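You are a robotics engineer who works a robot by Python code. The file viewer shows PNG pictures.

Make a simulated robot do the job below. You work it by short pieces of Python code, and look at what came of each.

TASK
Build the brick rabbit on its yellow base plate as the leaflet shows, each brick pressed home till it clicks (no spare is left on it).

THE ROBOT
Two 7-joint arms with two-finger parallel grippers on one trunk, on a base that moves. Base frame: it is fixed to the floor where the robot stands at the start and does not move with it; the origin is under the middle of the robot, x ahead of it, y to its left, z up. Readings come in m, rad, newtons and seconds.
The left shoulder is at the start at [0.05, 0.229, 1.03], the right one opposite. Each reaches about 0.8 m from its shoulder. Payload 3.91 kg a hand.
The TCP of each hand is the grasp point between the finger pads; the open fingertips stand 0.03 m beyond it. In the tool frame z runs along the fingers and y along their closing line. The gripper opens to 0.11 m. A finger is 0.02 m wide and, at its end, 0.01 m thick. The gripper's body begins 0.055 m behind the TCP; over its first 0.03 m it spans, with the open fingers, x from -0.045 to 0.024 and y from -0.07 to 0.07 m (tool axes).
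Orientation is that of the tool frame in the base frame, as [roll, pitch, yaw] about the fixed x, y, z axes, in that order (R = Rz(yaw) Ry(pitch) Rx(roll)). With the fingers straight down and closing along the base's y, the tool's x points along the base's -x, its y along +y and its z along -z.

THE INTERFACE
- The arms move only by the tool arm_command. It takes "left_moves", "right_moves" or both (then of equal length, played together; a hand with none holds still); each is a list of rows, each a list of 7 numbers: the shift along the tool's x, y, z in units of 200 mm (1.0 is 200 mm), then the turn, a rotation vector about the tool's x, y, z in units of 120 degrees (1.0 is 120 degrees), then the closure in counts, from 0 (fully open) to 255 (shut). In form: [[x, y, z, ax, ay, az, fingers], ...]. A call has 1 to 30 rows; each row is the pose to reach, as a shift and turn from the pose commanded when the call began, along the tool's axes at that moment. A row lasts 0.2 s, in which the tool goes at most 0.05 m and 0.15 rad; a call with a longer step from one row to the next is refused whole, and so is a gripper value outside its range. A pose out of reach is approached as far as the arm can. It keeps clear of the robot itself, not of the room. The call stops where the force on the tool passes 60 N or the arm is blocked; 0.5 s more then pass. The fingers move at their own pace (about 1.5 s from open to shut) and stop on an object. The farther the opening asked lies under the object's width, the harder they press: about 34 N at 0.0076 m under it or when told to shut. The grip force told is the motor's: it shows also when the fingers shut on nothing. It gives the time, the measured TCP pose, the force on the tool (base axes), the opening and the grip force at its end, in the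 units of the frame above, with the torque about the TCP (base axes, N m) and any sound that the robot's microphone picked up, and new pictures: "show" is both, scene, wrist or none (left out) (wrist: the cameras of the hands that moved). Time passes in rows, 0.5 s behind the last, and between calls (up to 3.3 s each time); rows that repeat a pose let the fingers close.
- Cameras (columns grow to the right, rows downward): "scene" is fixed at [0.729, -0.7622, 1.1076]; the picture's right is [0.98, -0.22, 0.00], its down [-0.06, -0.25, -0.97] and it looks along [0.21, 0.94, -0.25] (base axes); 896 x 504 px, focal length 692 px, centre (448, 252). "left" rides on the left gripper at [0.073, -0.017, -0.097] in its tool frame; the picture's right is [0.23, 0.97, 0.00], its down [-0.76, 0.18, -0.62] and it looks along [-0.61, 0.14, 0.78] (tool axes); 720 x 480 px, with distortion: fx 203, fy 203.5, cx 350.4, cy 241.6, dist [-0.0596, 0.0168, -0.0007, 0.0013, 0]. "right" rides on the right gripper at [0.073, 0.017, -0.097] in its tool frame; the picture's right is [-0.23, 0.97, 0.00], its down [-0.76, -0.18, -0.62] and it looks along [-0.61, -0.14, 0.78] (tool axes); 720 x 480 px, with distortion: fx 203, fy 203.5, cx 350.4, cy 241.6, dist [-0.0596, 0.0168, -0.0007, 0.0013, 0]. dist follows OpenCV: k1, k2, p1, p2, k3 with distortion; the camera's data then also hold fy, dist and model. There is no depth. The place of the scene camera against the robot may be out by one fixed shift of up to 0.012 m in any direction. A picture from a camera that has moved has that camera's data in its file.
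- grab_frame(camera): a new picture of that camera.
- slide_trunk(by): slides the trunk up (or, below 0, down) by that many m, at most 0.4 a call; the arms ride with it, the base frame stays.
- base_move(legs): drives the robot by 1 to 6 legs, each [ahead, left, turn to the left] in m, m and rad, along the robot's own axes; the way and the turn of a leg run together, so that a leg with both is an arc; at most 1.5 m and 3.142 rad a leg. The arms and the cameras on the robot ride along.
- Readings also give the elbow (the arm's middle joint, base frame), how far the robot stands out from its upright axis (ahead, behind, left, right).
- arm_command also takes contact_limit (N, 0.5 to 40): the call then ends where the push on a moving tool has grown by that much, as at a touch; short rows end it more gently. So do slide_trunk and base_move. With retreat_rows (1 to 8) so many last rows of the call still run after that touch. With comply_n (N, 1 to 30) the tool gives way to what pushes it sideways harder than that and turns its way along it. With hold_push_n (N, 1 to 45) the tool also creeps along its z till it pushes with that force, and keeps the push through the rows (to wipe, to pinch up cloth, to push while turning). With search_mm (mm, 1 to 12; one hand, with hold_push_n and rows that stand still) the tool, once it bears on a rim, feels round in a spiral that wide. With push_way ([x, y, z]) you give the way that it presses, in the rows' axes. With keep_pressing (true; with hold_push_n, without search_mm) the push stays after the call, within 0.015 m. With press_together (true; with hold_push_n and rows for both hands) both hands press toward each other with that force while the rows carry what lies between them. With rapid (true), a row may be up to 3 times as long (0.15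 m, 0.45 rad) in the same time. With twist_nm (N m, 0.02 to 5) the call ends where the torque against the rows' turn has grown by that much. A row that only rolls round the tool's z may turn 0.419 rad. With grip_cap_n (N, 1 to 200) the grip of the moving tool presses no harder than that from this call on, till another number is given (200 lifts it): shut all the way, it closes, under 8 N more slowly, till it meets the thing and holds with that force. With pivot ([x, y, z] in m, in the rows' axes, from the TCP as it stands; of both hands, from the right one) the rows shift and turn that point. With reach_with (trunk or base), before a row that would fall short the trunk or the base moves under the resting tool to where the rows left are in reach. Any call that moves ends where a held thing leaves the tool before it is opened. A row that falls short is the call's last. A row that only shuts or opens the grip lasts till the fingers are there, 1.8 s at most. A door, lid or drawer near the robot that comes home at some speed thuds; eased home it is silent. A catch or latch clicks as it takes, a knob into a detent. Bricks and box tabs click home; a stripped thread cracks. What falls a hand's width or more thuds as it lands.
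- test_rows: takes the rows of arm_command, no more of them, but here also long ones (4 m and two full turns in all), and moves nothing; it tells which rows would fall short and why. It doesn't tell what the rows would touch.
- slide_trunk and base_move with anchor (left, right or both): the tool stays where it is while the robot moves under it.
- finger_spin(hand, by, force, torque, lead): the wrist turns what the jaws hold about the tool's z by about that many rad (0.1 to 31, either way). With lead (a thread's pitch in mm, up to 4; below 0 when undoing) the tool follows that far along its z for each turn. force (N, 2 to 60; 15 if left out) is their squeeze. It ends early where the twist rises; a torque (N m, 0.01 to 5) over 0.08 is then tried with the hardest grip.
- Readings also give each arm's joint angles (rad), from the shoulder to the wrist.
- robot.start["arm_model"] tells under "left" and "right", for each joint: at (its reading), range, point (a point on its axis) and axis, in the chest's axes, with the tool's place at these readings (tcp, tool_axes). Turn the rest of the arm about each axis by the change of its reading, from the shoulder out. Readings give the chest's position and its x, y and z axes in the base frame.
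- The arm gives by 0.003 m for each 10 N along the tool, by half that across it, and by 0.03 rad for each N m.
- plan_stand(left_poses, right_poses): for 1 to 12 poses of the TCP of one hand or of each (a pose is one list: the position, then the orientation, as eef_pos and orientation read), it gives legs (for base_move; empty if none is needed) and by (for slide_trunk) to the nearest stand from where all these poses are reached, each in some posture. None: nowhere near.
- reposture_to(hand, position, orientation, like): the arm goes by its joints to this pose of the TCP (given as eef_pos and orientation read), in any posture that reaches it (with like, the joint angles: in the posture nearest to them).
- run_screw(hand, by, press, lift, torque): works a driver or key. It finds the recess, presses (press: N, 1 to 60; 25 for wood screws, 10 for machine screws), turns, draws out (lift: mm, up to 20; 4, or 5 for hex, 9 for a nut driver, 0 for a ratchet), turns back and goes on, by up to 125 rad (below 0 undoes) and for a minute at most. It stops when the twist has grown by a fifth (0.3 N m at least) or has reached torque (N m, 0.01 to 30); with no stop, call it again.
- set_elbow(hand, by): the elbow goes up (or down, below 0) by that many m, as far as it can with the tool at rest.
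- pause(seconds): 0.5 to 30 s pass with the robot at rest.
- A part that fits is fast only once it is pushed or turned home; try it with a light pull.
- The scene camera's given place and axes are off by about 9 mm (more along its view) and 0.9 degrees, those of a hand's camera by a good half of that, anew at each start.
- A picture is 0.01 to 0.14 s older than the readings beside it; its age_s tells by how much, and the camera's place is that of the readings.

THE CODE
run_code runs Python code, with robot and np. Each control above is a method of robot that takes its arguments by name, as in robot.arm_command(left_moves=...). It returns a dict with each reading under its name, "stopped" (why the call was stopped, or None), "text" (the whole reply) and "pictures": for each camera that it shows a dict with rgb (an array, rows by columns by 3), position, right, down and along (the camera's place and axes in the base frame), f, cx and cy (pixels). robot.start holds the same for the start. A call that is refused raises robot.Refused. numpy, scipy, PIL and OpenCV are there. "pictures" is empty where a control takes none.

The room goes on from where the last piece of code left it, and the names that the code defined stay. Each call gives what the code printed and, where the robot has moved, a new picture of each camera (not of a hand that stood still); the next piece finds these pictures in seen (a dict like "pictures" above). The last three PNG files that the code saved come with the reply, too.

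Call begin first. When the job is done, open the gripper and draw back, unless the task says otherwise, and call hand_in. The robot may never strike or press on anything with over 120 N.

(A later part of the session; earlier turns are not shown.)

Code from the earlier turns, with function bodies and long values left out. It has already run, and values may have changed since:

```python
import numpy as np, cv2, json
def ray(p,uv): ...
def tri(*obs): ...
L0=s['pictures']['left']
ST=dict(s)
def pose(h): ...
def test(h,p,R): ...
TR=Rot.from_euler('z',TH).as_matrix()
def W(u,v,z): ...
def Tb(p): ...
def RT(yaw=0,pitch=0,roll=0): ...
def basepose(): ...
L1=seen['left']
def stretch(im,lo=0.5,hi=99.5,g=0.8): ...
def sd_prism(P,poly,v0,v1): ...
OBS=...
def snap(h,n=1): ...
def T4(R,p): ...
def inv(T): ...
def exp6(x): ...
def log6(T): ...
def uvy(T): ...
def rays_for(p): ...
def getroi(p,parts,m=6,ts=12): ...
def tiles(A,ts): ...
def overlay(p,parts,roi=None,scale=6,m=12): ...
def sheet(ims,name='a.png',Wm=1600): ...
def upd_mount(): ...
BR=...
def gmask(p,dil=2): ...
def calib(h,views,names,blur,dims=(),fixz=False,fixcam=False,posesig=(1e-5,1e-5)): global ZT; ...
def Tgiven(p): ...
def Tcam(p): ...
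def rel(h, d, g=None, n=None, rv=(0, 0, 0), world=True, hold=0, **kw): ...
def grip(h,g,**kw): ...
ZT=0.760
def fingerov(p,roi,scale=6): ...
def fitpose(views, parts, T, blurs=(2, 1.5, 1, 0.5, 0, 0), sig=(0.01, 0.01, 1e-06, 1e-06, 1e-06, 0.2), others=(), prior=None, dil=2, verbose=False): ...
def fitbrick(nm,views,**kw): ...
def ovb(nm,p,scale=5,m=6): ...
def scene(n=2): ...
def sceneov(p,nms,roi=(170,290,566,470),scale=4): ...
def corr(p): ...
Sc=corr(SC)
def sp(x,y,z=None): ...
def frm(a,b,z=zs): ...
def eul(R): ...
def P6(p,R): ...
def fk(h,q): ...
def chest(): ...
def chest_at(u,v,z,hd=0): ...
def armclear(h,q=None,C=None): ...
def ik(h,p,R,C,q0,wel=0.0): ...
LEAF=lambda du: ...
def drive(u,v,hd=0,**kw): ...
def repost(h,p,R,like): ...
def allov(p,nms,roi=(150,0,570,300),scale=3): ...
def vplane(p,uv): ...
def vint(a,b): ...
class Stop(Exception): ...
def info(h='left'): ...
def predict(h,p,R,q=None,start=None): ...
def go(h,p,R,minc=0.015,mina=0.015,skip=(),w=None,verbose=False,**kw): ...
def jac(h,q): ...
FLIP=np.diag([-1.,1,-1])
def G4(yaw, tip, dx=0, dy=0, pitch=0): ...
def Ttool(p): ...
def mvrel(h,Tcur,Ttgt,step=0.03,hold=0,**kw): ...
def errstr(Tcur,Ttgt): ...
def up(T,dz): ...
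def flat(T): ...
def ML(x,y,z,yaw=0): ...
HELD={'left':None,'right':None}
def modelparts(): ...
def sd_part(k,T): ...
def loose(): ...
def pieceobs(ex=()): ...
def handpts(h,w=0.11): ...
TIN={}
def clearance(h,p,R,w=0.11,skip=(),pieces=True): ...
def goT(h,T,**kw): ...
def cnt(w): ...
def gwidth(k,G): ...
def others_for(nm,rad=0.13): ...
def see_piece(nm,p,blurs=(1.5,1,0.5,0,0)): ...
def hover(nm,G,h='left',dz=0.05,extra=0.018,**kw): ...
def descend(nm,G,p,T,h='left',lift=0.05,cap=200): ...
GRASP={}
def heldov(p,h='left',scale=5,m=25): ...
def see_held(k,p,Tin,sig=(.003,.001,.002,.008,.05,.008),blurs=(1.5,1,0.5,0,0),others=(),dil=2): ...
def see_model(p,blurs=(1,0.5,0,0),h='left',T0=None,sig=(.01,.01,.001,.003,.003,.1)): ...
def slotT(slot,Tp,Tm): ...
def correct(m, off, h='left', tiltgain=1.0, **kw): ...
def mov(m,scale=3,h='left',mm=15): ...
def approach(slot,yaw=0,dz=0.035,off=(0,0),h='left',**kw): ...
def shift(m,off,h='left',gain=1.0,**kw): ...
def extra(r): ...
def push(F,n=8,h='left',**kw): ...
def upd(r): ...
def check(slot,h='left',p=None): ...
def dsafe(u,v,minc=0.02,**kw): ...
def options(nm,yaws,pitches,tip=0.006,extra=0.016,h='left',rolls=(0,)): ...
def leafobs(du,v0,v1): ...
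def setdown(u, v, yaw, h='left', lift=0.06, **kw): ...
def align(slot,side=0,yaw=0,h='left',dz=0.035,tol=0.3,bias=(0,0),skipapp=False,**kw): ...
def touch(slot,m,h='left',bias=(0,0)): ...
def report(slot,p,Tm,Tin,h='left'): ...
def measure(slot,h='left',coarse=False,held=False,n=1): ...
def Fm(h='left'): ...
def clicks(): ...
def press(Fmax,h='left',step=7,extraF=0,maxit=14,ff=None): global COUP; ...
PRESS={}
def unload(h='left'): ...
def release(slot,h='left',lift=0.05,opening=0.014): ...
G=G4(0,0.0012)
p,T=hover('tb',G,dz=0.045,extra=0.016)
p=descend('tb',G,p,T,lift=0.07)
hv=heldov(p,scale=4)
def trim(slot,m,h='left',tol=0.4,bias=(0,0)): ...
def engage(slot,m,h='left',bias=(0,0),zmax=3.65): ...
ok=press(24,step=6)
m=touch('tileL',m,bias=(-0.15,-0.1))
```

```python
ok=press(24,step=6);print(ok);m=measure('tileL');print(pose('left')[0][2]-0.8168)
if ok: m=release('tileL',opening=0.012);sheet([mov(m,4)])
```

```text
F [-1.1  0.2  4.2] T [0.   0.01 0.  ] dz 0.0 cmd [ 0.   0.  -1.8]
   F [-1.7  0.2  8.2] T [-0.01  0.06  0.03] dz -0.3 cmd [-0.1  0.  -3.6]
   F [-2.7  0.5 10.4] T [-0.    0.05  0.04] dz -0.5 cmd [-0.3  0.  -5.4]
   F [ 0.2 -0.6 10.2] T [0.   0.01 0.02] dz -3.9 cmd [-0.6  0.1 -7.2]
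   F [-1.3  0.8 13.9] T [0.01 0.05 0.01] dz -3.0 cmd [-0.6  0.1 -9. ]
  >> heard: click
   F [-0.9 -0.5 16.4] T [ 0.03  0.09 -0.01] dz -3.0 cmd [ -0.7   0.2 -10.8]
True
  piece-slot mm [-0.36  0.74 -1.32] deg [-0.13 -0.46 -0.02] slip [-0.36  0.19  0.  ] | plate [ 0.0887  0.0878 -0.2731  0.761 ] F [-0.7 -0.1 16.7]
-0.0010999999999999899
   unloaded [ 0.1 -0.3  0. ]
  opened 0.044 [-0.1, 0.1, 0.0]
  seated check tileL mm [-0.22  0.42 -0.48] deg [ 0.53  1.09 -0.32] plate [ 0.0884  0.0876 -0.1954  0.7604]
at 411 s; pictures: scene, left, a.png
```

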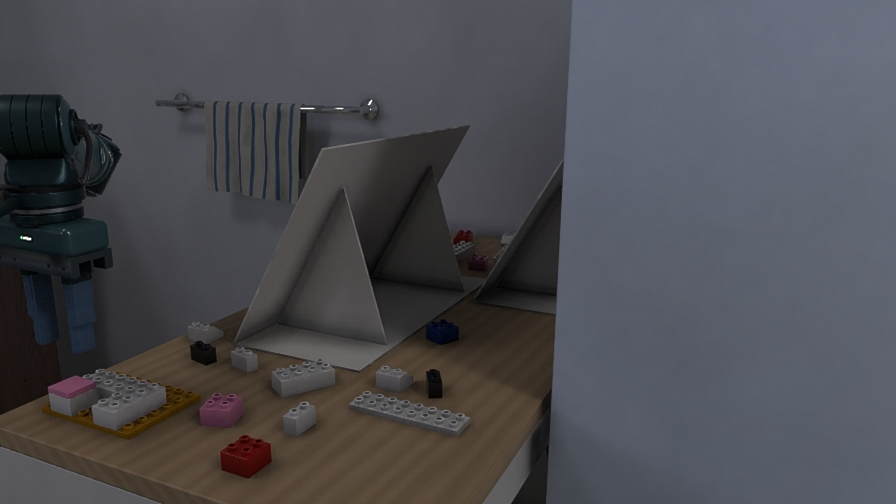

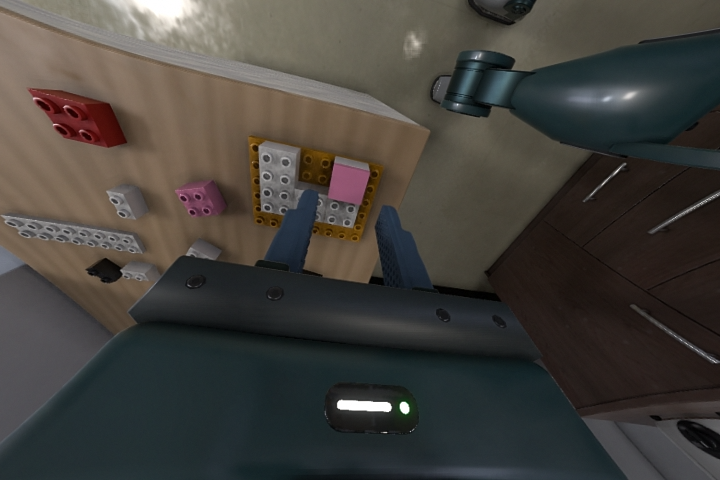

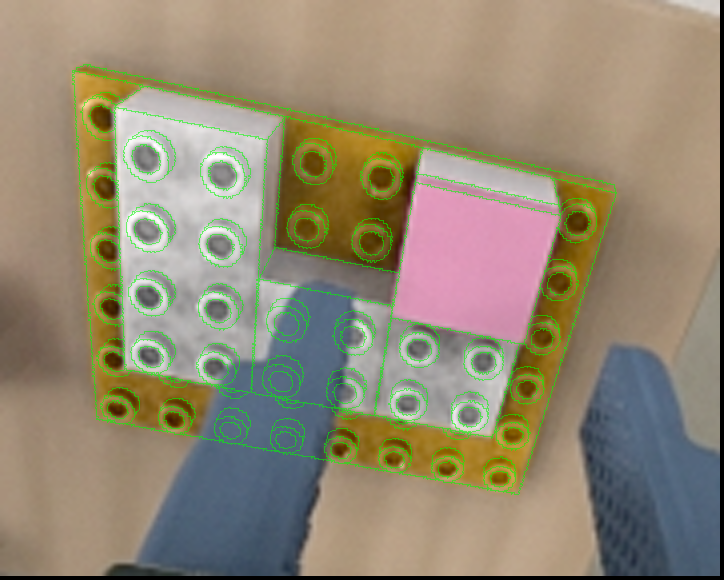

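```python
def onv(p,uv,vv):
    d=ray(p,uv)@TR;o=Tb(p['position']);return (o+d*(vv-o[1])/d[1]).round(3)
print('rail mounts',onv(Sc,(181,101),1.0),onv(Sc,(369,108),1.0),'towel',onv(Sc,(206,103),0.93),onv(Sc,(299,200),0.93),'rail end',onv(Sc,(156,103),0.93))
L1c=corr({**L1,'h':'left'})
print('tri',Tb(tri((Sc,(299,200)),(corr({**L0,'h':'left'}),(535,330)))[0]),Tb(tri((Sc,(297,104)),(corr({**L0,'h':'left'}),(612,443)))[0]))
def descend(nm,G,p,T,h='left',lift=0.05,cap=200):
    k=BR[nm][0];Tg=flat(T)@G;c=clearance(h,Tg[:3,3],Tg[:3,:3],ST[h+'_grip_width'],skip=(nm,('f','table')))
    if c[0]<0.002: raise Stop('grasp clearance %s'%(c,))
    a,q=predict(h,Tg[:3,3],Tg[:3,:3])
    if a[0]<0.012: raise Stop('arm clearance %s'%(a,))
    t=test(h,Tg[:3,3],Tg[:3,:3])
    if 'every row' not in t: raise Stop(t)
    r=mvrel(h,Ttool(p),up(Tg,0.008),contact_limit=5)
    if r['stopped']: raise Stop(r['stopped'])
    for it in range(4):
        p=snap(h);T=see_piece(nm,p,(1,0.5,0,0));Tg=flat(T)@G;e=(Tg[:3,3]-Ttool(p)[:3,3]);print('  pick err',errstr(Ttool(p),Tg),'z %.4f %.4f'%(T[2,3],Ttool(p)[2,3]-Tg[2,3]+T[2,3]-ZT))
        if it==3 or (it>=1 and np.abs(e).max()<0.00075): break
        r=mvrel(h,Ttool(p),Tg,step=0.003,contact_limit=4)
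        if r['stopped']: print(r['stopped'])
    pre=inv(Ttool(p))@T;Tin=inv(G).copy();Tin[0,3]=pre[0,3];Tin[2,3]=pre[2,3]
    r=grip(h,255,grip_cap_n=cap);w=r[h+'_grip_width'];print('  gripped',w,r[h+'_grasp_force'],r[h+'_ft_force'])
    if abs(w-gwidth(k,G))>0.005: raise Stop('odd width')
    HELD[h]=nm;TIN[h]=Tin;GRASP[h]=G
    r=rel(h,(0,0,lift))
    p=snap(h);Ta=see_held(k,p,Tin,sig=(.003,.001,1e-6,1e-6,1e-6,.008));Tf=see_held(k,p,Tin)
    for n_,X in(('pre',Tin),('zfix',Ta),('free',Tf)):
        e=log6(G@X);print('  in hand',n_,'mm',(e[:3]*1000).round(2),'deg',np.degrees(e[3:]).round(2))
    TIN[h]=Ta if k[0]=='tile' else Ta@exp6(0.5*log6(inv(Ta)@Tf))
    return p
```

```text
rail mounts [-0.731  1.     1.026] [-0.157  1.     1.024] towel [-0.577  0.93   1.028] [-0.313  0.93   0.81 ] rail end [-0.744  0.93   1.024]
tri [-0.5533  1.2333  0.7233] [-0.5353  1.2327  1.0125]
at 411 s; pictures: none, as the robot has not moved
```

```python
OBS['rail']=lambda P:sd_prism(P,[(-0.77,0.79),(-0.11,0.79),(-0.11,1.06),(-0.77,1.06)],0.915,1.1)
def toFL(v=0.32,u=-0.345):
    b=basepose();z=max(0.97,pose('left')[0][2])
    p,R=pose('left');q=Tb(p)
    if q[2]<0.96: go('left',W(q[0],q[1],0.97),R,minc=0.004)
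    go('left',W(b[0]+0.35,b[1]+0.40,z),RT(0,0));info()
    dsafe(u,v);info()
toFL()
G=G4(0,0.0015)
p,T=hover('ta',G,dz=0.045,extra=0.016);info()
```

```text
tcp [0.0243 0.1877 0.9691] q [0.899, 1.51, -0.843, 2.065, 1.569, -1.639, 0.538] elbow [-0.244  0.327  1.138] (0.204, 'fore', 'leaf1') w 0.044 F [0.6, -0.4, 0.2]
base [-0.348  0.322 -0.003] None [0.398, 0.295, 0.599, 0.6]
tcp [0.0036 0.7185 0.9683] q [0.899, 1.511, -0.843, 2.066, 1.569, -1.639, 0.543] elbow [-0.262  0.857  1.14 ] (0.038, 'upper', 'rail') w 0.044 F [0.9, 0.4, 0.0]
grasp clearance (0.0097, 'f', 'r24')
ta was [ 0.0942  0.8355 -9.3617  0.76  ] now [ 0.0945  0.8361 -9.3183  0.7599]
tcp [0.0931 0.8352 0.8379] q [0.803, 1.232, -0.934, 1.361, 1.361, -1.422, -0.094] elbow [-0.203  0.833  1.075] (0.021, 'upper', 'rail') w 0.0477 F [0.4, 0.9, -0.4]
at 422 s; pictures: scene, right, left
```

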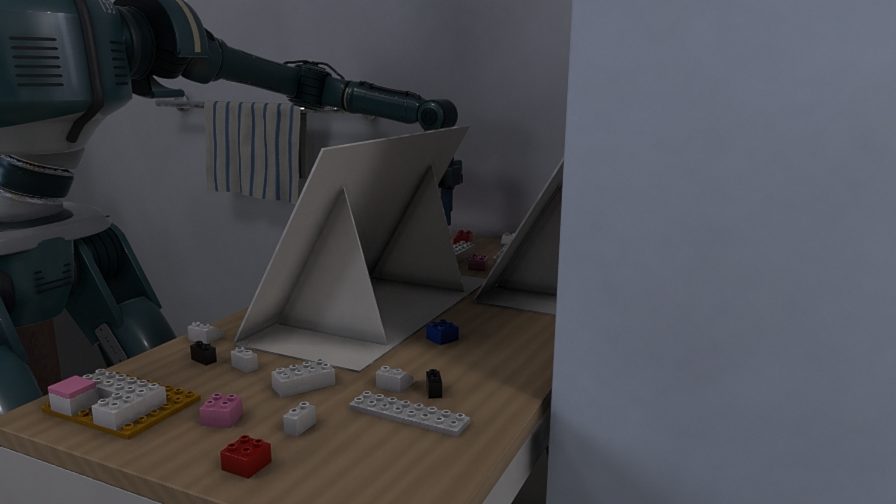

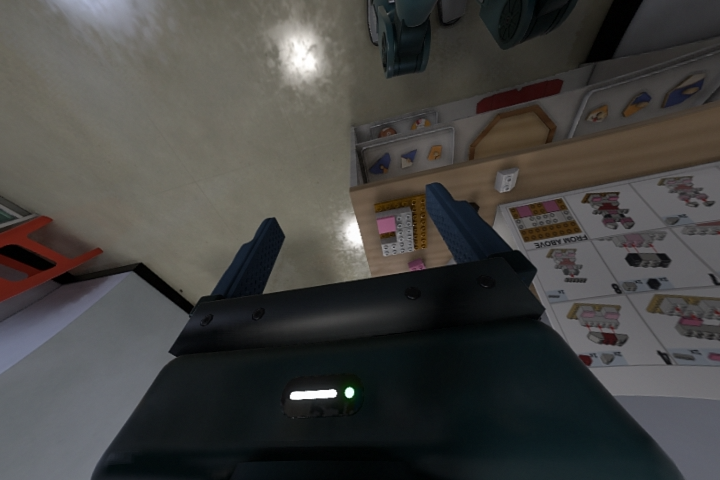

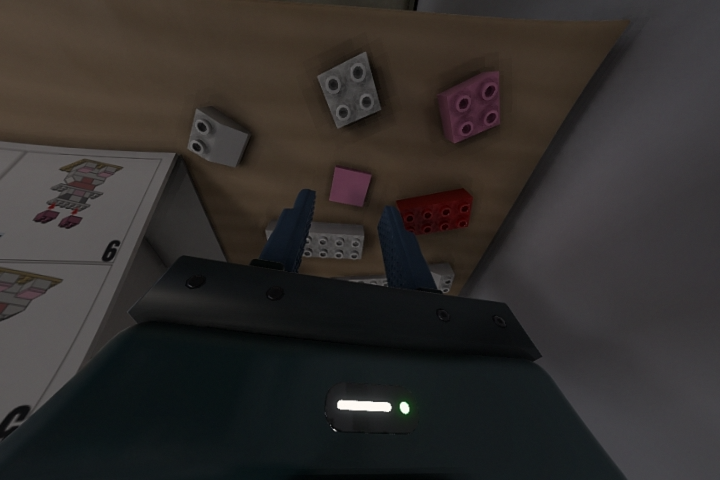

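```python
r=upd(robot.set_elbow(hand='left',by=0.10));info()
p,T=hover('ta',G,dz=0.045,extra=0.016)
p=descend('ta',G,p,T,lift=0.07);info()
def toFR(z=0.97):
    b=basepose();p,R=pose('left');q=Tb(p)
    go('left',W(min(q[0],0.08),min(q[1],0.85),0.93),R if abs(uvy(T4(R@FLIP,p))[2])<45 else RT(0,0),minc=0.008);
    go('left',W(b[0]+0.35,b[1]+0.42,z),RT(0,0));info()
    dsafe(-0.335,-0.21);info()
toFR()
r=go('left',W(0.11,0.07,0.90),RT(90,0));info()
m=align('tileR',side=0,yaw=90,dz=0.03,minc=0.01);info()
```

```text
tcp [0.0932 0.8353 0.8376] q [1.874, 1.178, -2.44, 1.354, 1.841, -1.03, -0.108] elbow [-0.167  0.832  1.175] (0.063, 'fore', 'rail') w 0.0477 F [0.0, 0.4, -0.2]
grasp clearance (0.0094, 'f', 'r24')
ta was [ 0.0945  0.8361 -9.3183  0.76  ] now [ 0.0945  0.8356 -9.5418  0.7593]
  pick err d(mm) [ 0.38 -0.18 -6.81] rot(deg) [ 0.04 -0.13 -0.27] z 0.7600 0.0068
  pick err d(mm) [ 0.14  0.19 -0.51] rot(deg) [ 0.02 -0.14  0.08] z 0.7606 0.0011
  gripped 0.0308 34.0 [0.0, -0.4, 0.5]
  in hand pre mm [ 0.18  0.   -0.51] deg [0. 0. 0.]
  in hand zfix mm [-0.38 -0.06 -0.51] deg [ 0.  -0.   0.2]
  in hand free mm [ 0.16  0.1  -1.17] deg [0.15 1.76 0.19]
tcp [0.095  0.8366 0.861 ] q [1.73, 1.264, -2.108, 1.379, 1.698, -1.204, -0.091] elbow [-0.188  0.837  1.156] (0.053, 'fore', 'rail') w 0.0308 F [-0.4, -1.6, 0.4]
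tcp [0.0043 0.7406 0.9702] q [1.943, 1.559, -1.913, 2.023, 1.59, -1.593, 0.473] elbow [-0.276  0.858  1.151] (0.048, 'upper', 'rail') w 0.0308 F [0.1, -0.7, -0.7]
base [-0.341 -0.21  -0.232] None [0.396, 0.295, 0.599, 0.599]
tcp [0.0134 0.211  0.9695] q [1.943, 1.56, -1.913, 2.025, 1.59, -1.593, 0.471] elbow [-0.264  0.327  1.153] (0.208, 'fore', 'leaf1') w 0.0308 F [-0.4, 0.6, -0.4]
tcp [0.1107 0.0699 0.8995] q [1.71, 0.99, -1.948, 1.819, 1.585, -1.3, 2.384] elbow [-0.102  0.264  1.173] (0.187, 'fore', 'leaf1') w 0.0308 F [-0.5, 1.2, -0.5]
  piece-slot mm [-0.03 -1.47 30.65] deg [ 0.08 -0.01  0.22] slip [-0.22  0.01  0.  ] | plate [ 0.088   0.0876 -0.1764  0.7601] F [-0.5  0.1  0.1]
  piece-slot mm [0.12 0.61 6.9 ] deg [ 0.41  0.06 -0.3 ] slip [-0.21 -0.06  0.  ] | plate [ 0.0876  0.0876 -0.1707  0.7609] F [ 0.1 -0.   0.3]
  piece-slot mm [0.18 0.5  7.05] deg [ 0.38  0.01 -0.33] slip [-0.21 -0.05  0.  ] | plate [ 0.0876  0.0876 -0.1444  0.7609] F [-0.  -0.   0.1]
  piece-slot mm [-0.06 -0.06  5.66] deg [ 0.29 -0.01 -0.32] slip [-0.37  0.01  0.  ] | plate [ 0.0872  0.0881 -0.0874  0.7598] F [-0.3  0.2  0. ]
tcp [0.1191 0.0572 0.8233] q [1.567, 0.883, -2.009, 1.703, 1.51, -1.134, 2.398] elbow [-0.075  0.242  1.144] (0.169, 'fore', 'leaf1') w 0.0308 F [0.5, -0.9, 0.0]
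at 447 s; pictures: scene, right, left
```

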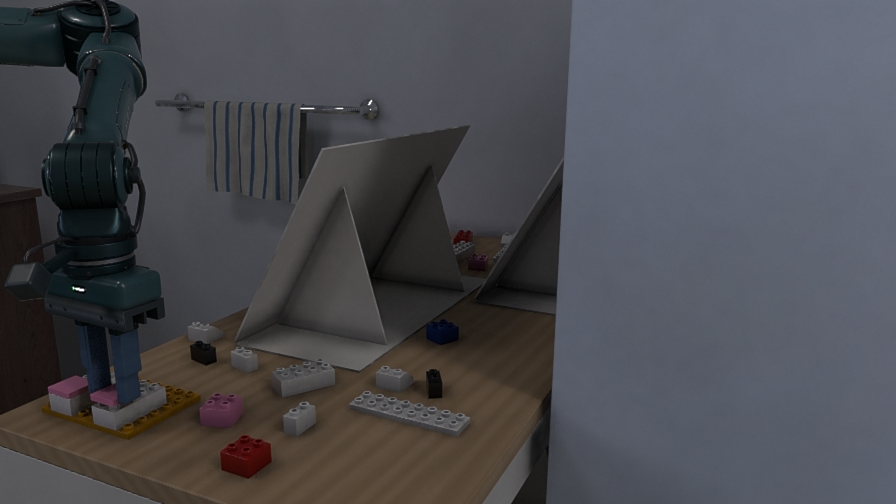

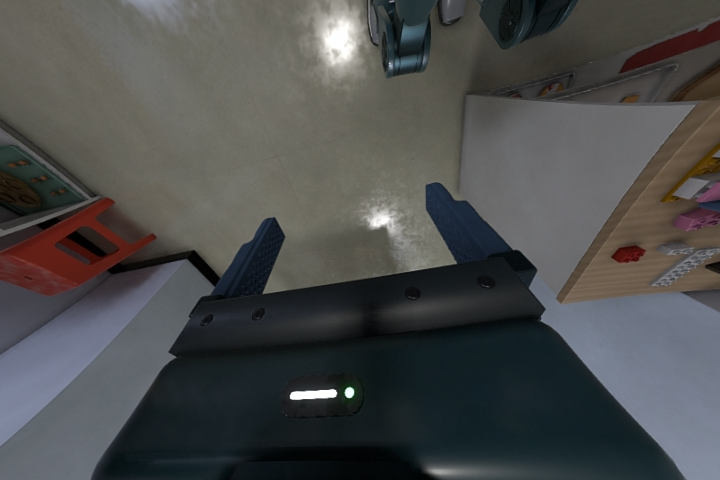

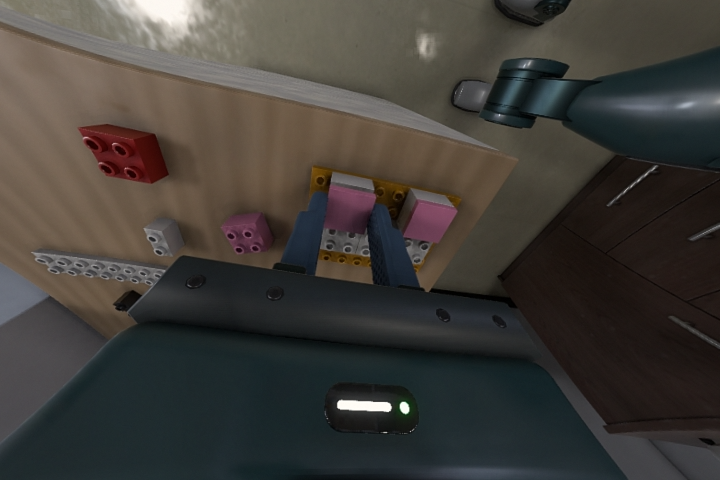

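```python
m=engage('tileR',m)
ok=press(22,step=6);print(ok);m=measure('tileR')
if ok: m=release('tileR',opening=0.012)
```

```text
STOP stopped in row 7 (left hand): the force on the tool changed by as much as was asked; the c [0.3, 0.6, 0.2]
  piece-slot mm [ 0.29 -0.8   3.6 ] deg [ 0.27  0.06 -0.29] slip [-0.5  -0.05  0.  ] | plate [ 0.0876  0.0879 -0.1343  0.7606] F [-0.5  0.   0.3]
  not entered, again
  piece-slot mm [-0.56  0.99  5.66] deg [ 0.33 -0.02 -0.34] slip [-0.2   0.02  0.  ] | plate [ 0.088   0.0883 -0.1125  0.7606] F [-0.1  0.  -0.2]
  piece-slot mm [ 0.07 -0.48  5.53] deg [ 0.37 -0.02 -0.34] slip [-0.39 -0.05  0.  ] | plate [ 0.0877  0.0877 -0.0962  0.7603] F [0.3 0.2 0.1]
  piece-slot mm [ 0.07 -0.46  6.57] deg [ 0.37 -0.03 -0.32] slip [-0.34 -0.05  0.  ] | plate [ 0.0874  0.0872 -0.1738  0.7602] F [ 0.5 -0.3  0.3]
  piece-slot mm [-0.3   0.46  6.62] deg [ 0.34  0.01 -0.32] slip [-0.23  0.06  0.  ] | plate [ 0.0881  0.0872 -0.105   0.7606] F [ 0.2  0.2 -0.1]
  piece-slot mm [ 0.06 -0.39  5.04] deg [ 0.3  -0.04 -0.35] slip [-0.42 -0.06  0.  ] | plate [ 0.088   0.0875 -0.1119  0.7601] F [-0.1  0.1 -0.1]
  STOP stopped in row 7 (left hand): the force on the tool changed by as much as was asked; the c [-0.1, 0.4, 0.3]
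  piece-slot mm [-0.14 -0.03  2.68] deg [0.25 0.04 0.11] slip [-0.49  0.02  0.  ] | plate [ 0.0882  0.0878 -0.5617  0.7601] F [0.1 0.1 0.5]
   F [-1.   0.8  4.6] T [0.   0.04 0.  ] dz 0.0 cmd [ 0.   0.  -1.8]
   F [-1.4  1.   8.4] T [0.08 0.05 0.  ] dz -0.3 cmd [-0.1  0.1 -3.6]
   F [-1.6  0.3  9.9] T [0.05 0.08 0.  ] dz -0.4 cmd [-0.3  0.2 -5.4]
   F [-1.8  0.6  9. ] T [-0.    0.05  0.02] dz -0.3 cmd [-0.4  0.2 -7.2]
  >> heard: click
   F [-2.1  0.8 11.1] T [0.   0.09 0.07] dz -0.7 cmd [-0.6  0.3 -9. ]
True
  piece-slot mm [-0.1   0.07 -0.57] deg [ 0.14 -0.13  0.17] slip [-0.3   0.04  0.  ] | plate [ 0.0888  0.0884 -0.6353  0.7613] F [-2.   0.7 10.8]
   unloaded [-0.5 -0.5  3.6]
  opened 0.0436 [-0.3, -0.2, 0.5]
  seated check tileR mm [-0.19  0.43 -0.92] deg [ 0.67  0.57 -0.21] plate [ 0.0887  0.0877 -0.7285  0.7605]
at 472 s; pictures: scene, left
```

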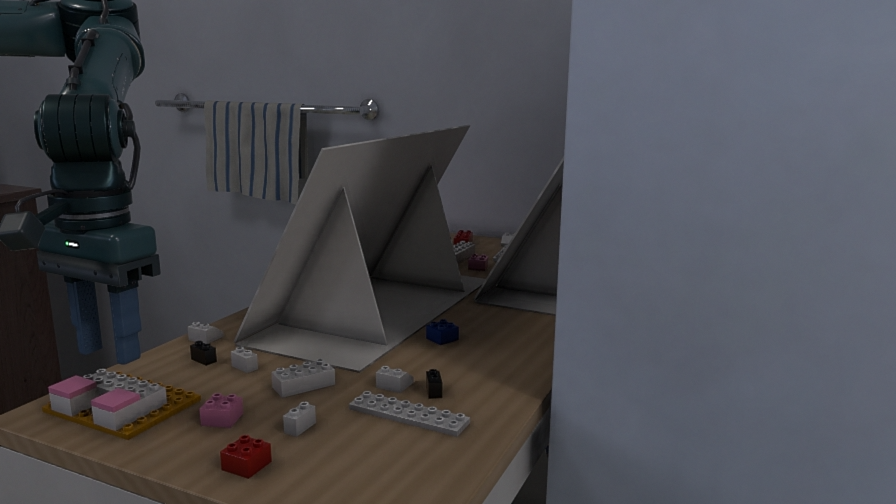

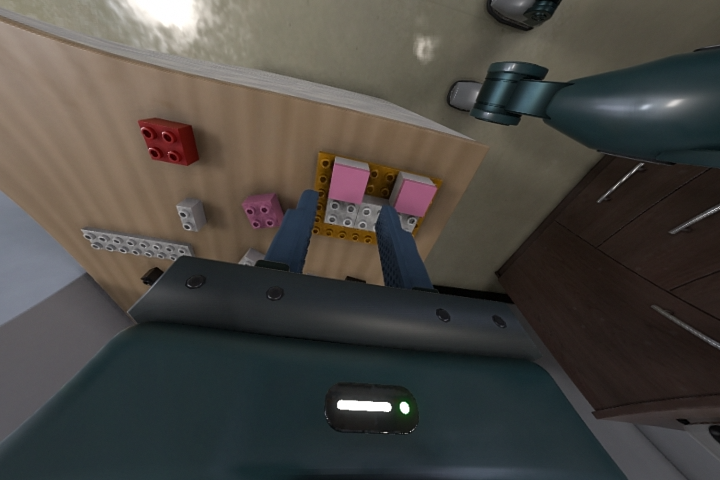

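```python
toFL(0.29)
G=G4(180,0.007)
options('w26',(180,),(0,),tip=0.007)
r=go('left',W(0.12,0.80,0.90),RT(-60,0));info()
p,T=hover('w26',G,dz=0.045,extra=0.016);info()
for n in ['p22c','wp26','wsa','r24','w22a','p22b','wsb']: print(n,fitbrick(n,[p],blurs=(1.5,1,0.5,0)))
p=descend('w26',G,p,T,lift=0.07);info()
sheet([heldov(p,scale=3)])
```

```text
tcp [0.0078 0.1883 0.9709] q [1.819, 1.546, -1.796, 2.089, 1.587, -1.587, 0.55] elbow [-0.257  0.324  1.157] (0.218, 'fore', 'leaf1') w 0.0436 F [0.3, 0.6, 0.6]
base [-0.346  0.288  0.112] None [0.392, 0.295, 0.599, 0.599]
tcp [0.0003 0.6915 0.9722] q [1.819, 1.546, -1.798, 2.089, 1.587, -1.587, 0.55] elbow [-0.269  0.828  1.156] (0.07, 'upper', 'rail') w 0.0436 F [-0.2, -0.4, -0.5]
w26 yaw 180 (269) pitch 0 (0.0237, 'f', 'p22c') (0.0617, 'body', 'leaf1') (0.069, 'fore', 'leaf1') [ 1.4   1.01 -1.92  0.99  1.77 -1.11 -1.64] every row is in reach
tcp [0.1185 0.7991 0.8994] q [1.595, 1.227, -1.836, 1.325, 1.637, -1.344, -0.963] elbow [-0.173  0.803  1.156] (0.087, 'upper', 'rail') w 0.0436 F [-0.2, -0.1, 0.5]
grasp clearance (0.0237, 'f', 'p22c')
w26 was [ 0.1516  0.8039 88.8589  0.76  ] now [ 0.1522  0.8055 88.7833  0.7607]
tcp [0.1519 0.8039 0.8421] q [1.429, 1.068, -1.803, 1.068, 1.691, -1.223, -1.604] elbow [-0.132  0.782  1.131] (0.08, 'fore', 'leaf1') w 0.0476 F [0.0, 0.0, 0.2]
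p22c [ 0.2116  0.7657 -1.7181  0.76  ]
wp26 [  0.231   0.867 -83.048   0.76 ]
wsa [ 0.0581  0.7346 56.2936  0.76  ]
r24 [  0.1144   0.9169 -74.4739   0.76  ]
w22a [ 0.0241  0.8334 24.5549  0.76  ]
p22b [ 0.0277  0.9162 28.5254  0.76  ]
wsb [  0.2008   0.9442 -80.9112   0.76  ]
  pick err d(mm) [ 0.85 -0.11 -7.87] rot(deg) [0.04 0.07 0.02] z 0.7607 0.0085
  pick err d(mm) [-0.52 -0.14 -0.71] rot(deg) [ 0.    0.09 -0.02] z 0.7601 0.0008
  gripped 0.0304 33.5 [-0.6, 0.3, 0.1]
  in hand pre mm [-0.15  0.   -0.71] deg [0. 0. 0.]
  in hand zfix mm [-0.16  0.01 -0.71] deg [ 0.   -0.   -0.31]
  in hand free mm [-0.13 -0.1  -0.61] deg [-0.32  0.08 -0.31]
tcp [0.1528 0.8054 0.8673] q [1.494, 1.087, -1.805, 1.093, 1.681, -1.285, -1.6] elbow [-0.134  0.783  1.142] (0.087, 'fore', 'leaf1') w 0.0304 F [0.1, -0.1, -0.6]
at 492 s; pictures: scene, right, left, a.png
```

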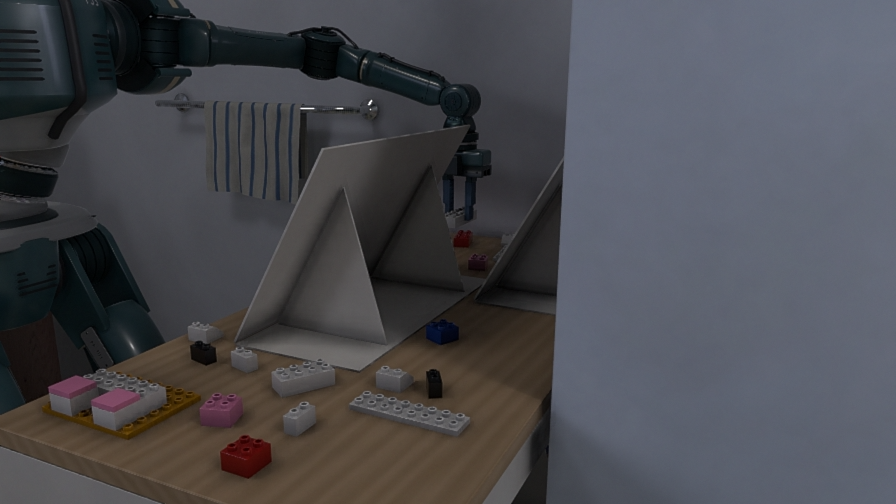

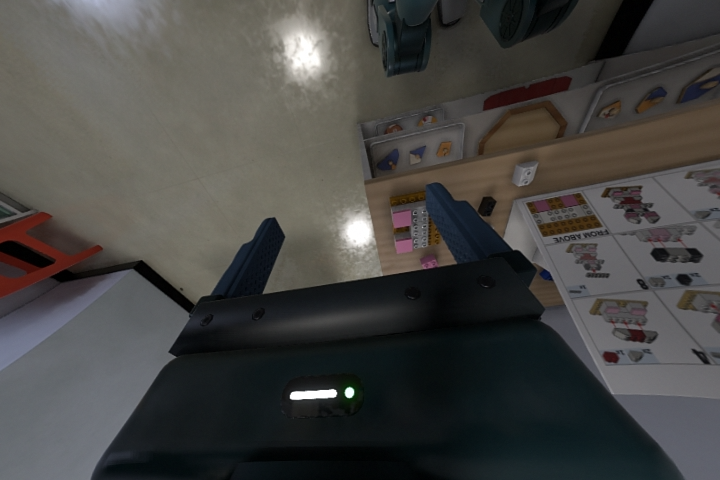

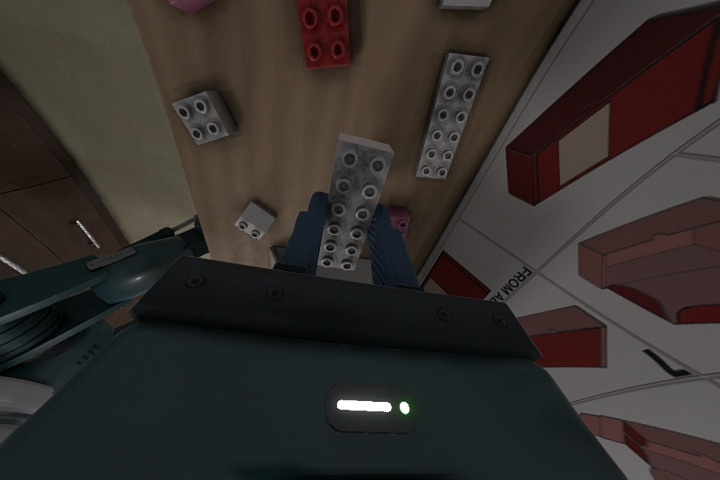

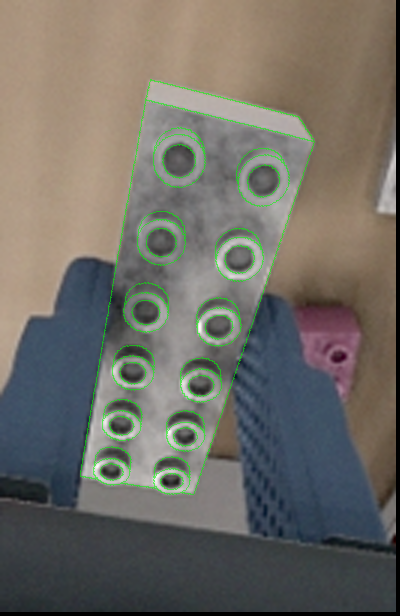

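```python
def align(slot,side=(0,0),yaw=0,h='left',dz=0.035,tol=0.4,bias=(0,0),skipapp=False,**kw):
    sd=np.array(side if np.ndim(side) else (side,0),float)
    if not skipapp: approach(slot,yaw,dz,sd*3,h,**kw)
    m=measure(slot,h,coarse=True)
    r=correct(m,(*(sd*2.5),8),h,contact_limit=4)
    if r['stopped']: raise Stop('touched early')
    m=measure(slot,h);k=BR[HELD[h]][0];L=max(k[1:])
    for i in range(2):
        if np.abs(m['rv']).max()>(0.8 if L<=4 else 0.45) or abs(m['rv'][2])>(0.4 if L<=4 else 0.25):
            r=correct(m,(*(sd*1.5),7.5),h,contact_limit=4);m=measure(slot,h)
    return trim(slot,m,h,tol,bias)
toFR()
m=align('b26',side=(0,1),dz=0.035,minc=0.01);info()
m=engage('b26',m)
sheet([mov(m,3)])
```

```text
tcp [0.0017 0.7096 0.9707] q [1.688, 1.564, -1.682, 2.039, 1.576, -1.576, 0.468] elbow [-0.273  0.828  1.154] (0.073, 'upper', 'rail') w 0.0304 F [0.0, 0.4, 0.4]
base [-0.331 -0.209  0.398] None [0.393, 0.295, 0.598, 0.6]
tcp [0.0144 0.2077 0.9713] q [1.688, 1.567, -1.682, 2.042, 1.571, -1.573, 0.468] elbow [-0.262  0.329  1.159] (0.208, 'fore', 'leaf1') w 0.0304 F [0.1, -0.4, -0.3]
  piece-slot mm [ 2.62  3.73 33.84] deg [ 0.4   0.14 -0.03] slip [ 0.02 -0.07  0.  ] | plate [ 0.0874  0.0882 -0.4944  0.7607] F [-0.1  0.  -0.1]
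  piece-slot mm [-0.66  3.1   8.29] deg [-0.31 -0.15 -0.12] slip [ 0.01 -0.06  0.  ] | plate [ 0.0866  0.0891 -0.5347  0.7602] F [ 0.3 -0.1 -0.1]
  piece-slot mm [ 0.13 -0.25  5.53] deg [-0.31 -0.05 -0.15] slip [ 0.   -0.07 -0.  ] | plate [ 0.0875  0.0884 -0.4786  0.7604] F [-0.1  0.2 -0. ]
tcp [0.0873 0.0876 0.8282] q [1.422, 1.065, -1.834, 1.84, 1.395, -1.208, 0.808] elbow [-0.12   0.278  1.124] (0.162, 'fore', 'leaf1') w 0.0304 F [0.6, 0.2, -1.1]
  STOP stopped in row 7 (left hand): the force on the tool changed by as much as was asked; the c [-1.1, -0.1, -0.8]
  piece-slot mm [0.2  0.13 3.5 ] deg [-0.47 -0.16 -0.26] slip [ 0.01 -0.07  0.  ] | plate [ 0.086   0.0885 -0.3796  0.7603] F [ 0.4 -0.2  0.1]
at 508 s; pictures: scene, right, left, a.png
```

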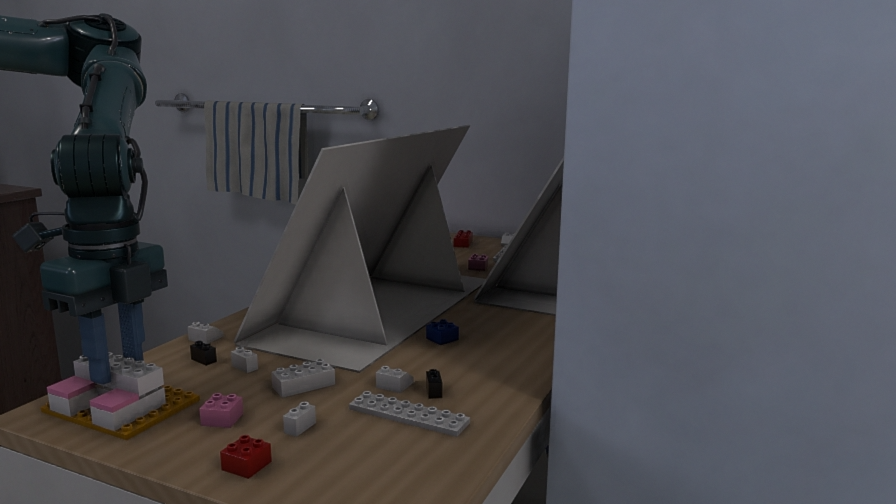

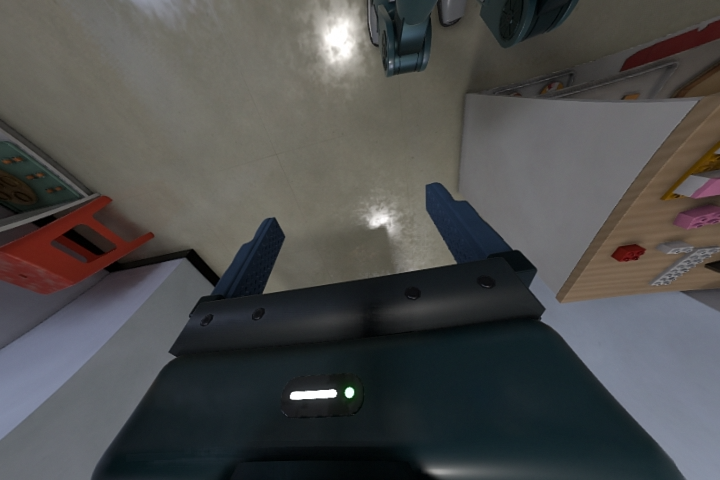

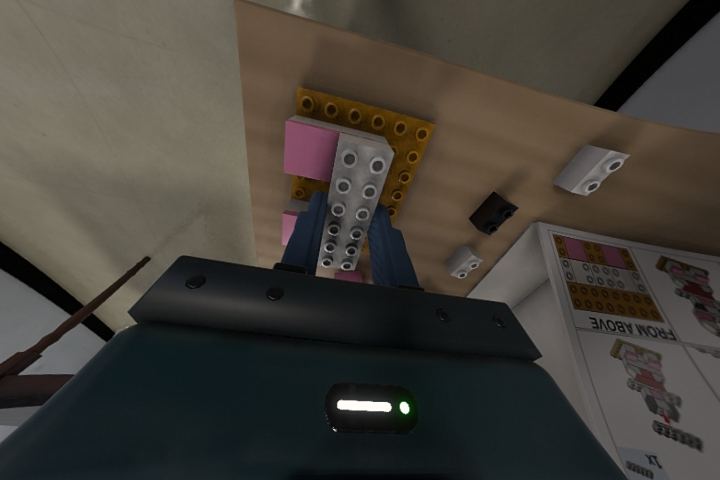

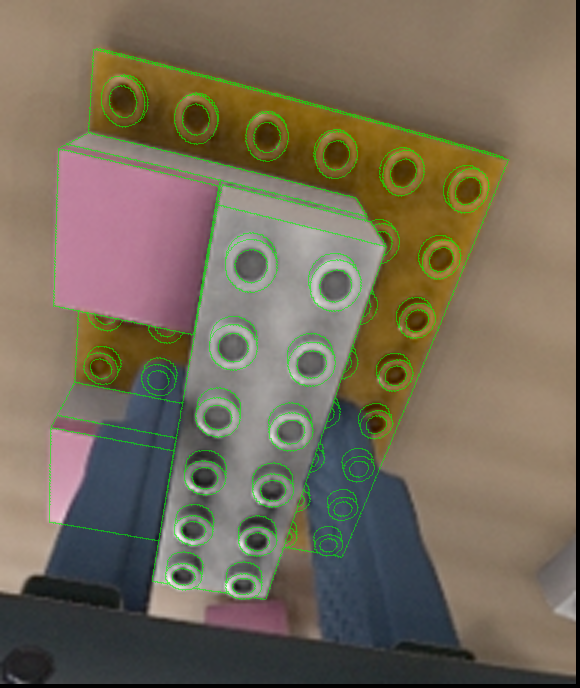

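```python
ok=press(45,step=8,maxit=16);print(ok);m=measure('b26')
```

```text
F [-1.7  1.1  6.2] T [ 0.05  0.05 -0.01] dz -0.2 cmd [ 0.   0.  -2.4]
   F [-3.1  1.1 10.7] T [0.02 0.09 0.  ] dz -0.3 cmd [-0.2  0.1 -4.8]
   F [-3.4  1.9 15.4] T [0.07 0.14 0.01] dz -0.4 cmd [-0.5  0.2 -7.2]
   F [-3.7  1.5 19.4] T [0.09 0.2  0.02] dz 0.4 cmd [-0.9  0.4 -9.6]
   F [-3.1  2.  23.7] T [ 0.09  0.21 -0.02] dz 0.3 cmd [ -1.3   0.6 -12. ]
   F [-3.7  3.1 27.5] T [0.12 0.21 0.  ] dz 0.2 cmd [ -1.7   0.8 -14.4]
   F [-3.1  1.  27.8] T [ 0.04  0.2  -0.03] dz -2.5 cmd [ -2.1   1.2 -16.8]
   F [-4.6  1.5 31. ] T [ 0.09  0.2  -0.02] dz -2.5 cmd [ -2.4   1.3 -19.2]
  >> heard: click
   F [-3.4  1.9 36.2] T [ 0.13  0.11 -0.04] dz -5.0 cmd [ -2.9   1.4 -21.6]
True
  piece-slot mm [ 0.51 -0.03 -0.76] deg [-0.35 -0.83 -0.26] slip [-0.24 -0.03 -0.  ] | plate [ 0.0865  0.0881 -0.3548  0.7598] F [-2.8  1.3 35.5]
at 519 s; pictures: scene, left
```

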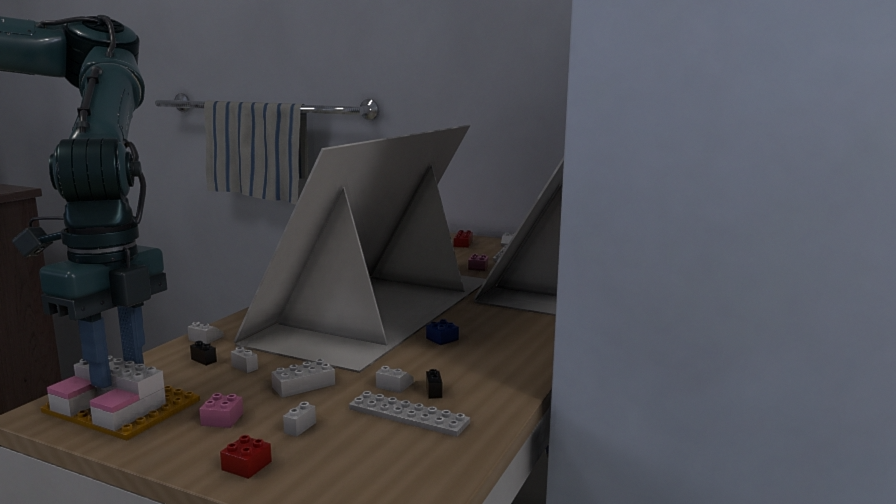

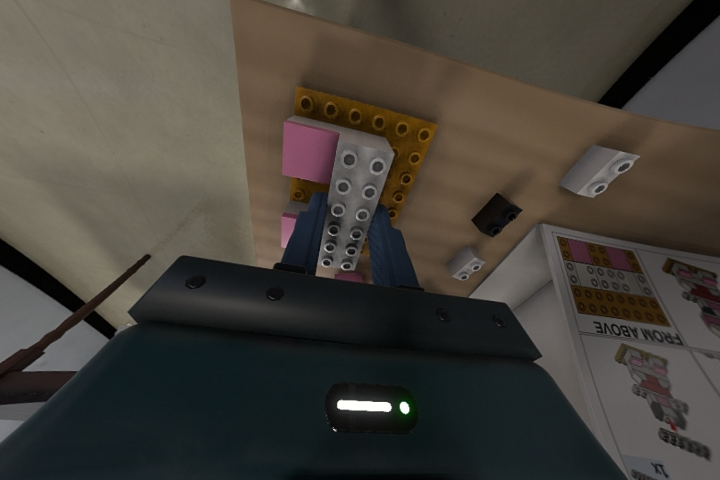

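```python
t_=PRESS['tot'].copy();ok=press(43,step=8,maxit=3,extraF=10);PRESS['tot']+=t_;print(ok)
m=release('b26',opening=0.012)
def sceneview(scale=6,roi=(30,250,222,442),ov=False):
    p=scene(3);x0,y0,x1,y1=roi
    return cv2.resize(stretch(p['rgb'][y0:y1,x0:x1],0,100,0.7),None,fx=scale,fy=scale,interpolation=cv2.INTER_CUBIC)
sheet([sceneview(5,(30,340,222,442))])
```

```text
F [-2.5  2.5 36.5] T [ 0.17  0.03 -0.02] dz 1.4 cmd [-0.4  0.2 -2.1]
   F [-2.2  1.  39. ] T [0.16 0.06 0.  ] dz -1.4 cmd [-0.6  0.5 -4. ]
   F [-2.5  1.6 41.6] T [ 0.16  0.1  -0.02] dz -1.5 cmd [-0.9  0.6 -5.2]
False
   unloaded [ 1.2 -0.8  4.6]
  opened 0.0445 [-0.7, 0.2, 0.2]
  seated check b26 mm [-0.07  0.24  0.1 ] deg [ 0.75  0.06 -0.04] plate [ 0.0864  0.0892 -0.6611  0.7603]
at 531 s; pictures: scene, left, a.png
```

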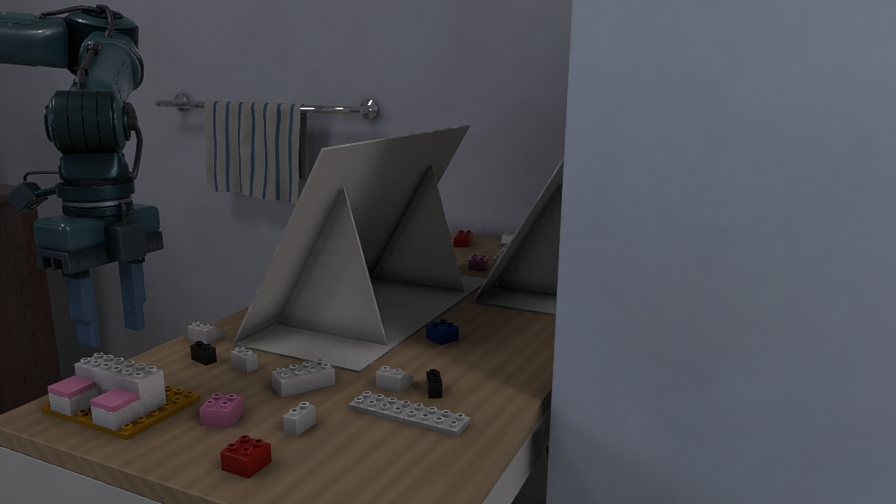

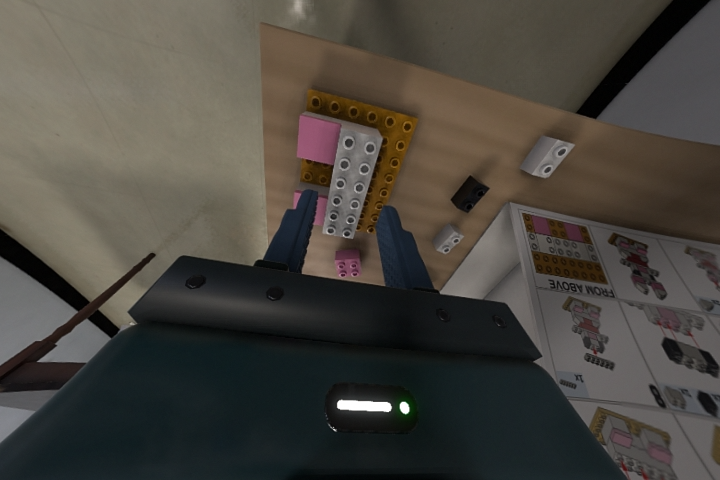

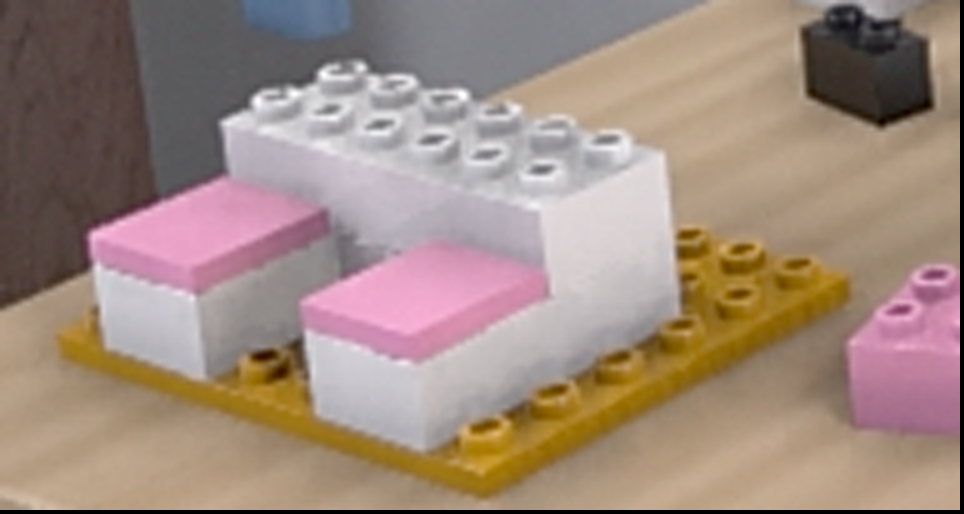

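```python
def seat(slot,m,nst,h='left',bias=(0,0),more=0):
    bias=np.array(bias,float)
    for att in range(3):
        m=engage(slot,m,h,bias);z0=m['d'][2]
        ok=press(min(47,2.9*nst+9),h,step=6 if nst<=4 else 8,maxit=16,extraF=more);m=measure(slot,h)
        if ok: return m
        if z0-m['d'][2]>1.6:
            t_=PRESS['tot'].copy();ok=press(min(50,2.9*nst+20),h,step=6,maxit=8,extraF=more);PRESS['tot']+=t_;m=measure(slot,h)
            if ok: return m
            raise Stop('sunk but no click')
        print('  did not sink; retry');bias=np.clip(-0.5*m['d'][:2],-0.3,0.3)
        unload(h);rel(h,(0,0,0.003));m=measure(slot,h);m=trim(slot,m,h,0.3,bias)
    raise Stop('could not seat')
G=G4(-90,0.007)
r=go('left',W(0.2,0.06,0.90),RT(0,0))
p,T=hover('r22',G,dz=0.05,extra=0.016)
p=descend('r22',G,p,T,lift=0.10);info()
m=align('red22',side=0,dz=0.035,minc=0.01)
m=seat('red22',m,4);m=release('red22')
```

```text
grasp clearance (0.0251, 'f', 'w12b')
r22 was [ 0.2849  0.0562 89.5266  0.76  ] now [ 0.2848  0.0561 89.5986  0.7598]
  pick err d(mm) [ 0.41 -0.41 -8.37] rot(deg) [0.12 0.2  0.02] z 0.7592 0.0075
  pick err d(mm) [ 0.12  0.3  -0.15] rot(deg) [-0.29  0.09  0.04] z 0.7597 -0.0002
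  gripped 0.0304 33.7 [0.7, -0.1, -0.6]
  in hand pre mm [ 0.   -0.06 -0.15] deg [0. 0. 0.]
  in hand zfix mm [ 0.04 -0.01 -0.15] deg [ 0.  -0.   0.1]
  in hand free mm [ 0.07 -0.45 -1.05] deg [0.09 0.16 0.07]
tcp [0.2858 0.056  0.8967] q [1.511, 0.471, -1.712, 0.838, 1.639, -1.412, 0.356] elbow [0.002 0.143 1.133] (0.154, 'fore', 'leaf1') w 0.0304 F [-0.6, 0.2, -0.2]
  piece-slot mm [-0.71  0.01 34.84] deg [-0.    0.16  0.17] slip [-0.    0.03  0.  ] | plate [ 0.086   0.0884 -0.601   0.7598] F [ 0.4  0.1 -0.5]
  piece-slot mm [-0.21  0.16  8.07] deg [-0.    0.09 -0.33] slip [0.02 0.02 0.  ] | plate [ 0.0867  0.0894 -0.569   0.7602] F [ 0.1  0.1 -0.1]
  piece-slot mm [-0.21  0.21  6.84] deg [ 0.    0.1  -0.33] slip [0.02 0.02 0.  ] | plate [ 0.0865  0.0882 -0.5733  0.7601] F [ 0.2 -0.2  0.3]
  STOP stopped in row 10 (left hand): the force on the tool changed by as much as was asked; the  [0.1, 0.0, 0.9]
  piece-slot mm [0.92 0.27 1.91] deg [ 0.07  0.17 -0.09] slip [0.02 0.01 0.  ] | plate [ 0.0863  0.0892 -0.804   0.7601] F [ 0.1 -0.5  0.3]
  not entered, again
  piece-slot mm [0.85 0.21 2.14] deg [ 0.07  0.13 -0.1 ] slip [0.01 0.01 0.  ] | plate [ 0.085   0.0885 -0.7792  0.764 ] F [-0.4  0.  -0.9]
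  piece-slot mm [ 0.41 -0.05  3.92] deg [-0.18 -0.32 -0.23] slip [0.02 0.01 0.  ] | plate [ 0.0845  0.0878 -0.6509  0.766 ] F [ 0.1 -0.5 -0.8]
  piece-slot mm [ 0.05 -0.11  6.06] deg [ 0.37 -0.58 -0.29] slip [0.04 0.01 0.  ] | plate [ 0.084   0.0882 -0.6236  0.765 ] F [-0.1  0.  -1.1]
  piece-slot mm [0.91 0.26 1.99] deg [ 0.04  0.17 -0.03] slip [ 0.03  0.   -0.  ] | plate [ 0.0839  0.0889 -0.8669  0.7613] F [-0.2 -0.4 -0.9]
  not entered, again
  piece-slot mm [0.74 0.2  2.53] deg [ 0.02  0.02 -0.04] slip [0.03 0.01 0.  ] | plate [ 0.0827  0.0892 -0.796   0.7652] F [-0.   0.6 -0.9]
  piece-slot mm [-0.   -0.36  5.79] deg [-0.26 -0.69 -0.31] slip [ 0.04 -0.01  0.  ] | plate [ 0.0825  0.0888 -0.6129  0.7652] F [ 0.1 -0.  -0.5]
  piece-slot mm [ 0.06 -0.45  6.23] deg [ 0.17 -0.79 -0.43] slip [ 0.04 -0.02  0.  ] | plate [ 0.0824  0.0885 -0.5023  0.7647] F [ 0.3  0.1 -0.8]
  piece-slot mm [ 0.07 -0.2   6.52] deg [ 0.46 -0.6  -0.32] slip [ 0.04 -0.    0.  ] | plate [ 0.0822  0.0889 -0.5943  0.7647] F [-0.3 -0.1 -1.1]
  piece-slot mm [0.91 0.23 1.99] deg [0.03 0.13 0.  ] slip [ 0.03  0.01 -0.  ] | plate [ 0.0827  0.0885 -0.8809  0.7617] F [ 0.  -0.1 -0.8]
  not entered, again
  piece-slot mm [0.68 0.17 2.64] deg [ 0.01 -0.08 -0.02] slip [0.01 0.02 0.  ] | plate [ 0.0816  0.0889 -0.8706  0.765 ] F [ 0.3 -0.1 -0.8]
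  piece-slot mm [ 0.23 -0.13  4.81] deg [ 0.02 -0.52 -0.17] slip [ 0.03 -0.01  0.  ] | plate [ 0.0809  0.0886 -0.7095  0.7661] F [ 0.  -0.2 -1.1]
Traceback (most recent call last):
  File "code83", line 20, in <module>
    m=seat('red22',m,4);m=release('red22')
  File "code83", line 5, in seat
    m=engage(slot,m,h,bias);z0=m['d'][2]
  File "code72", line 12, in engage
    raise Stop('does not enter')
Stop: does not enter
at 564 s; pictures: scene, left
```

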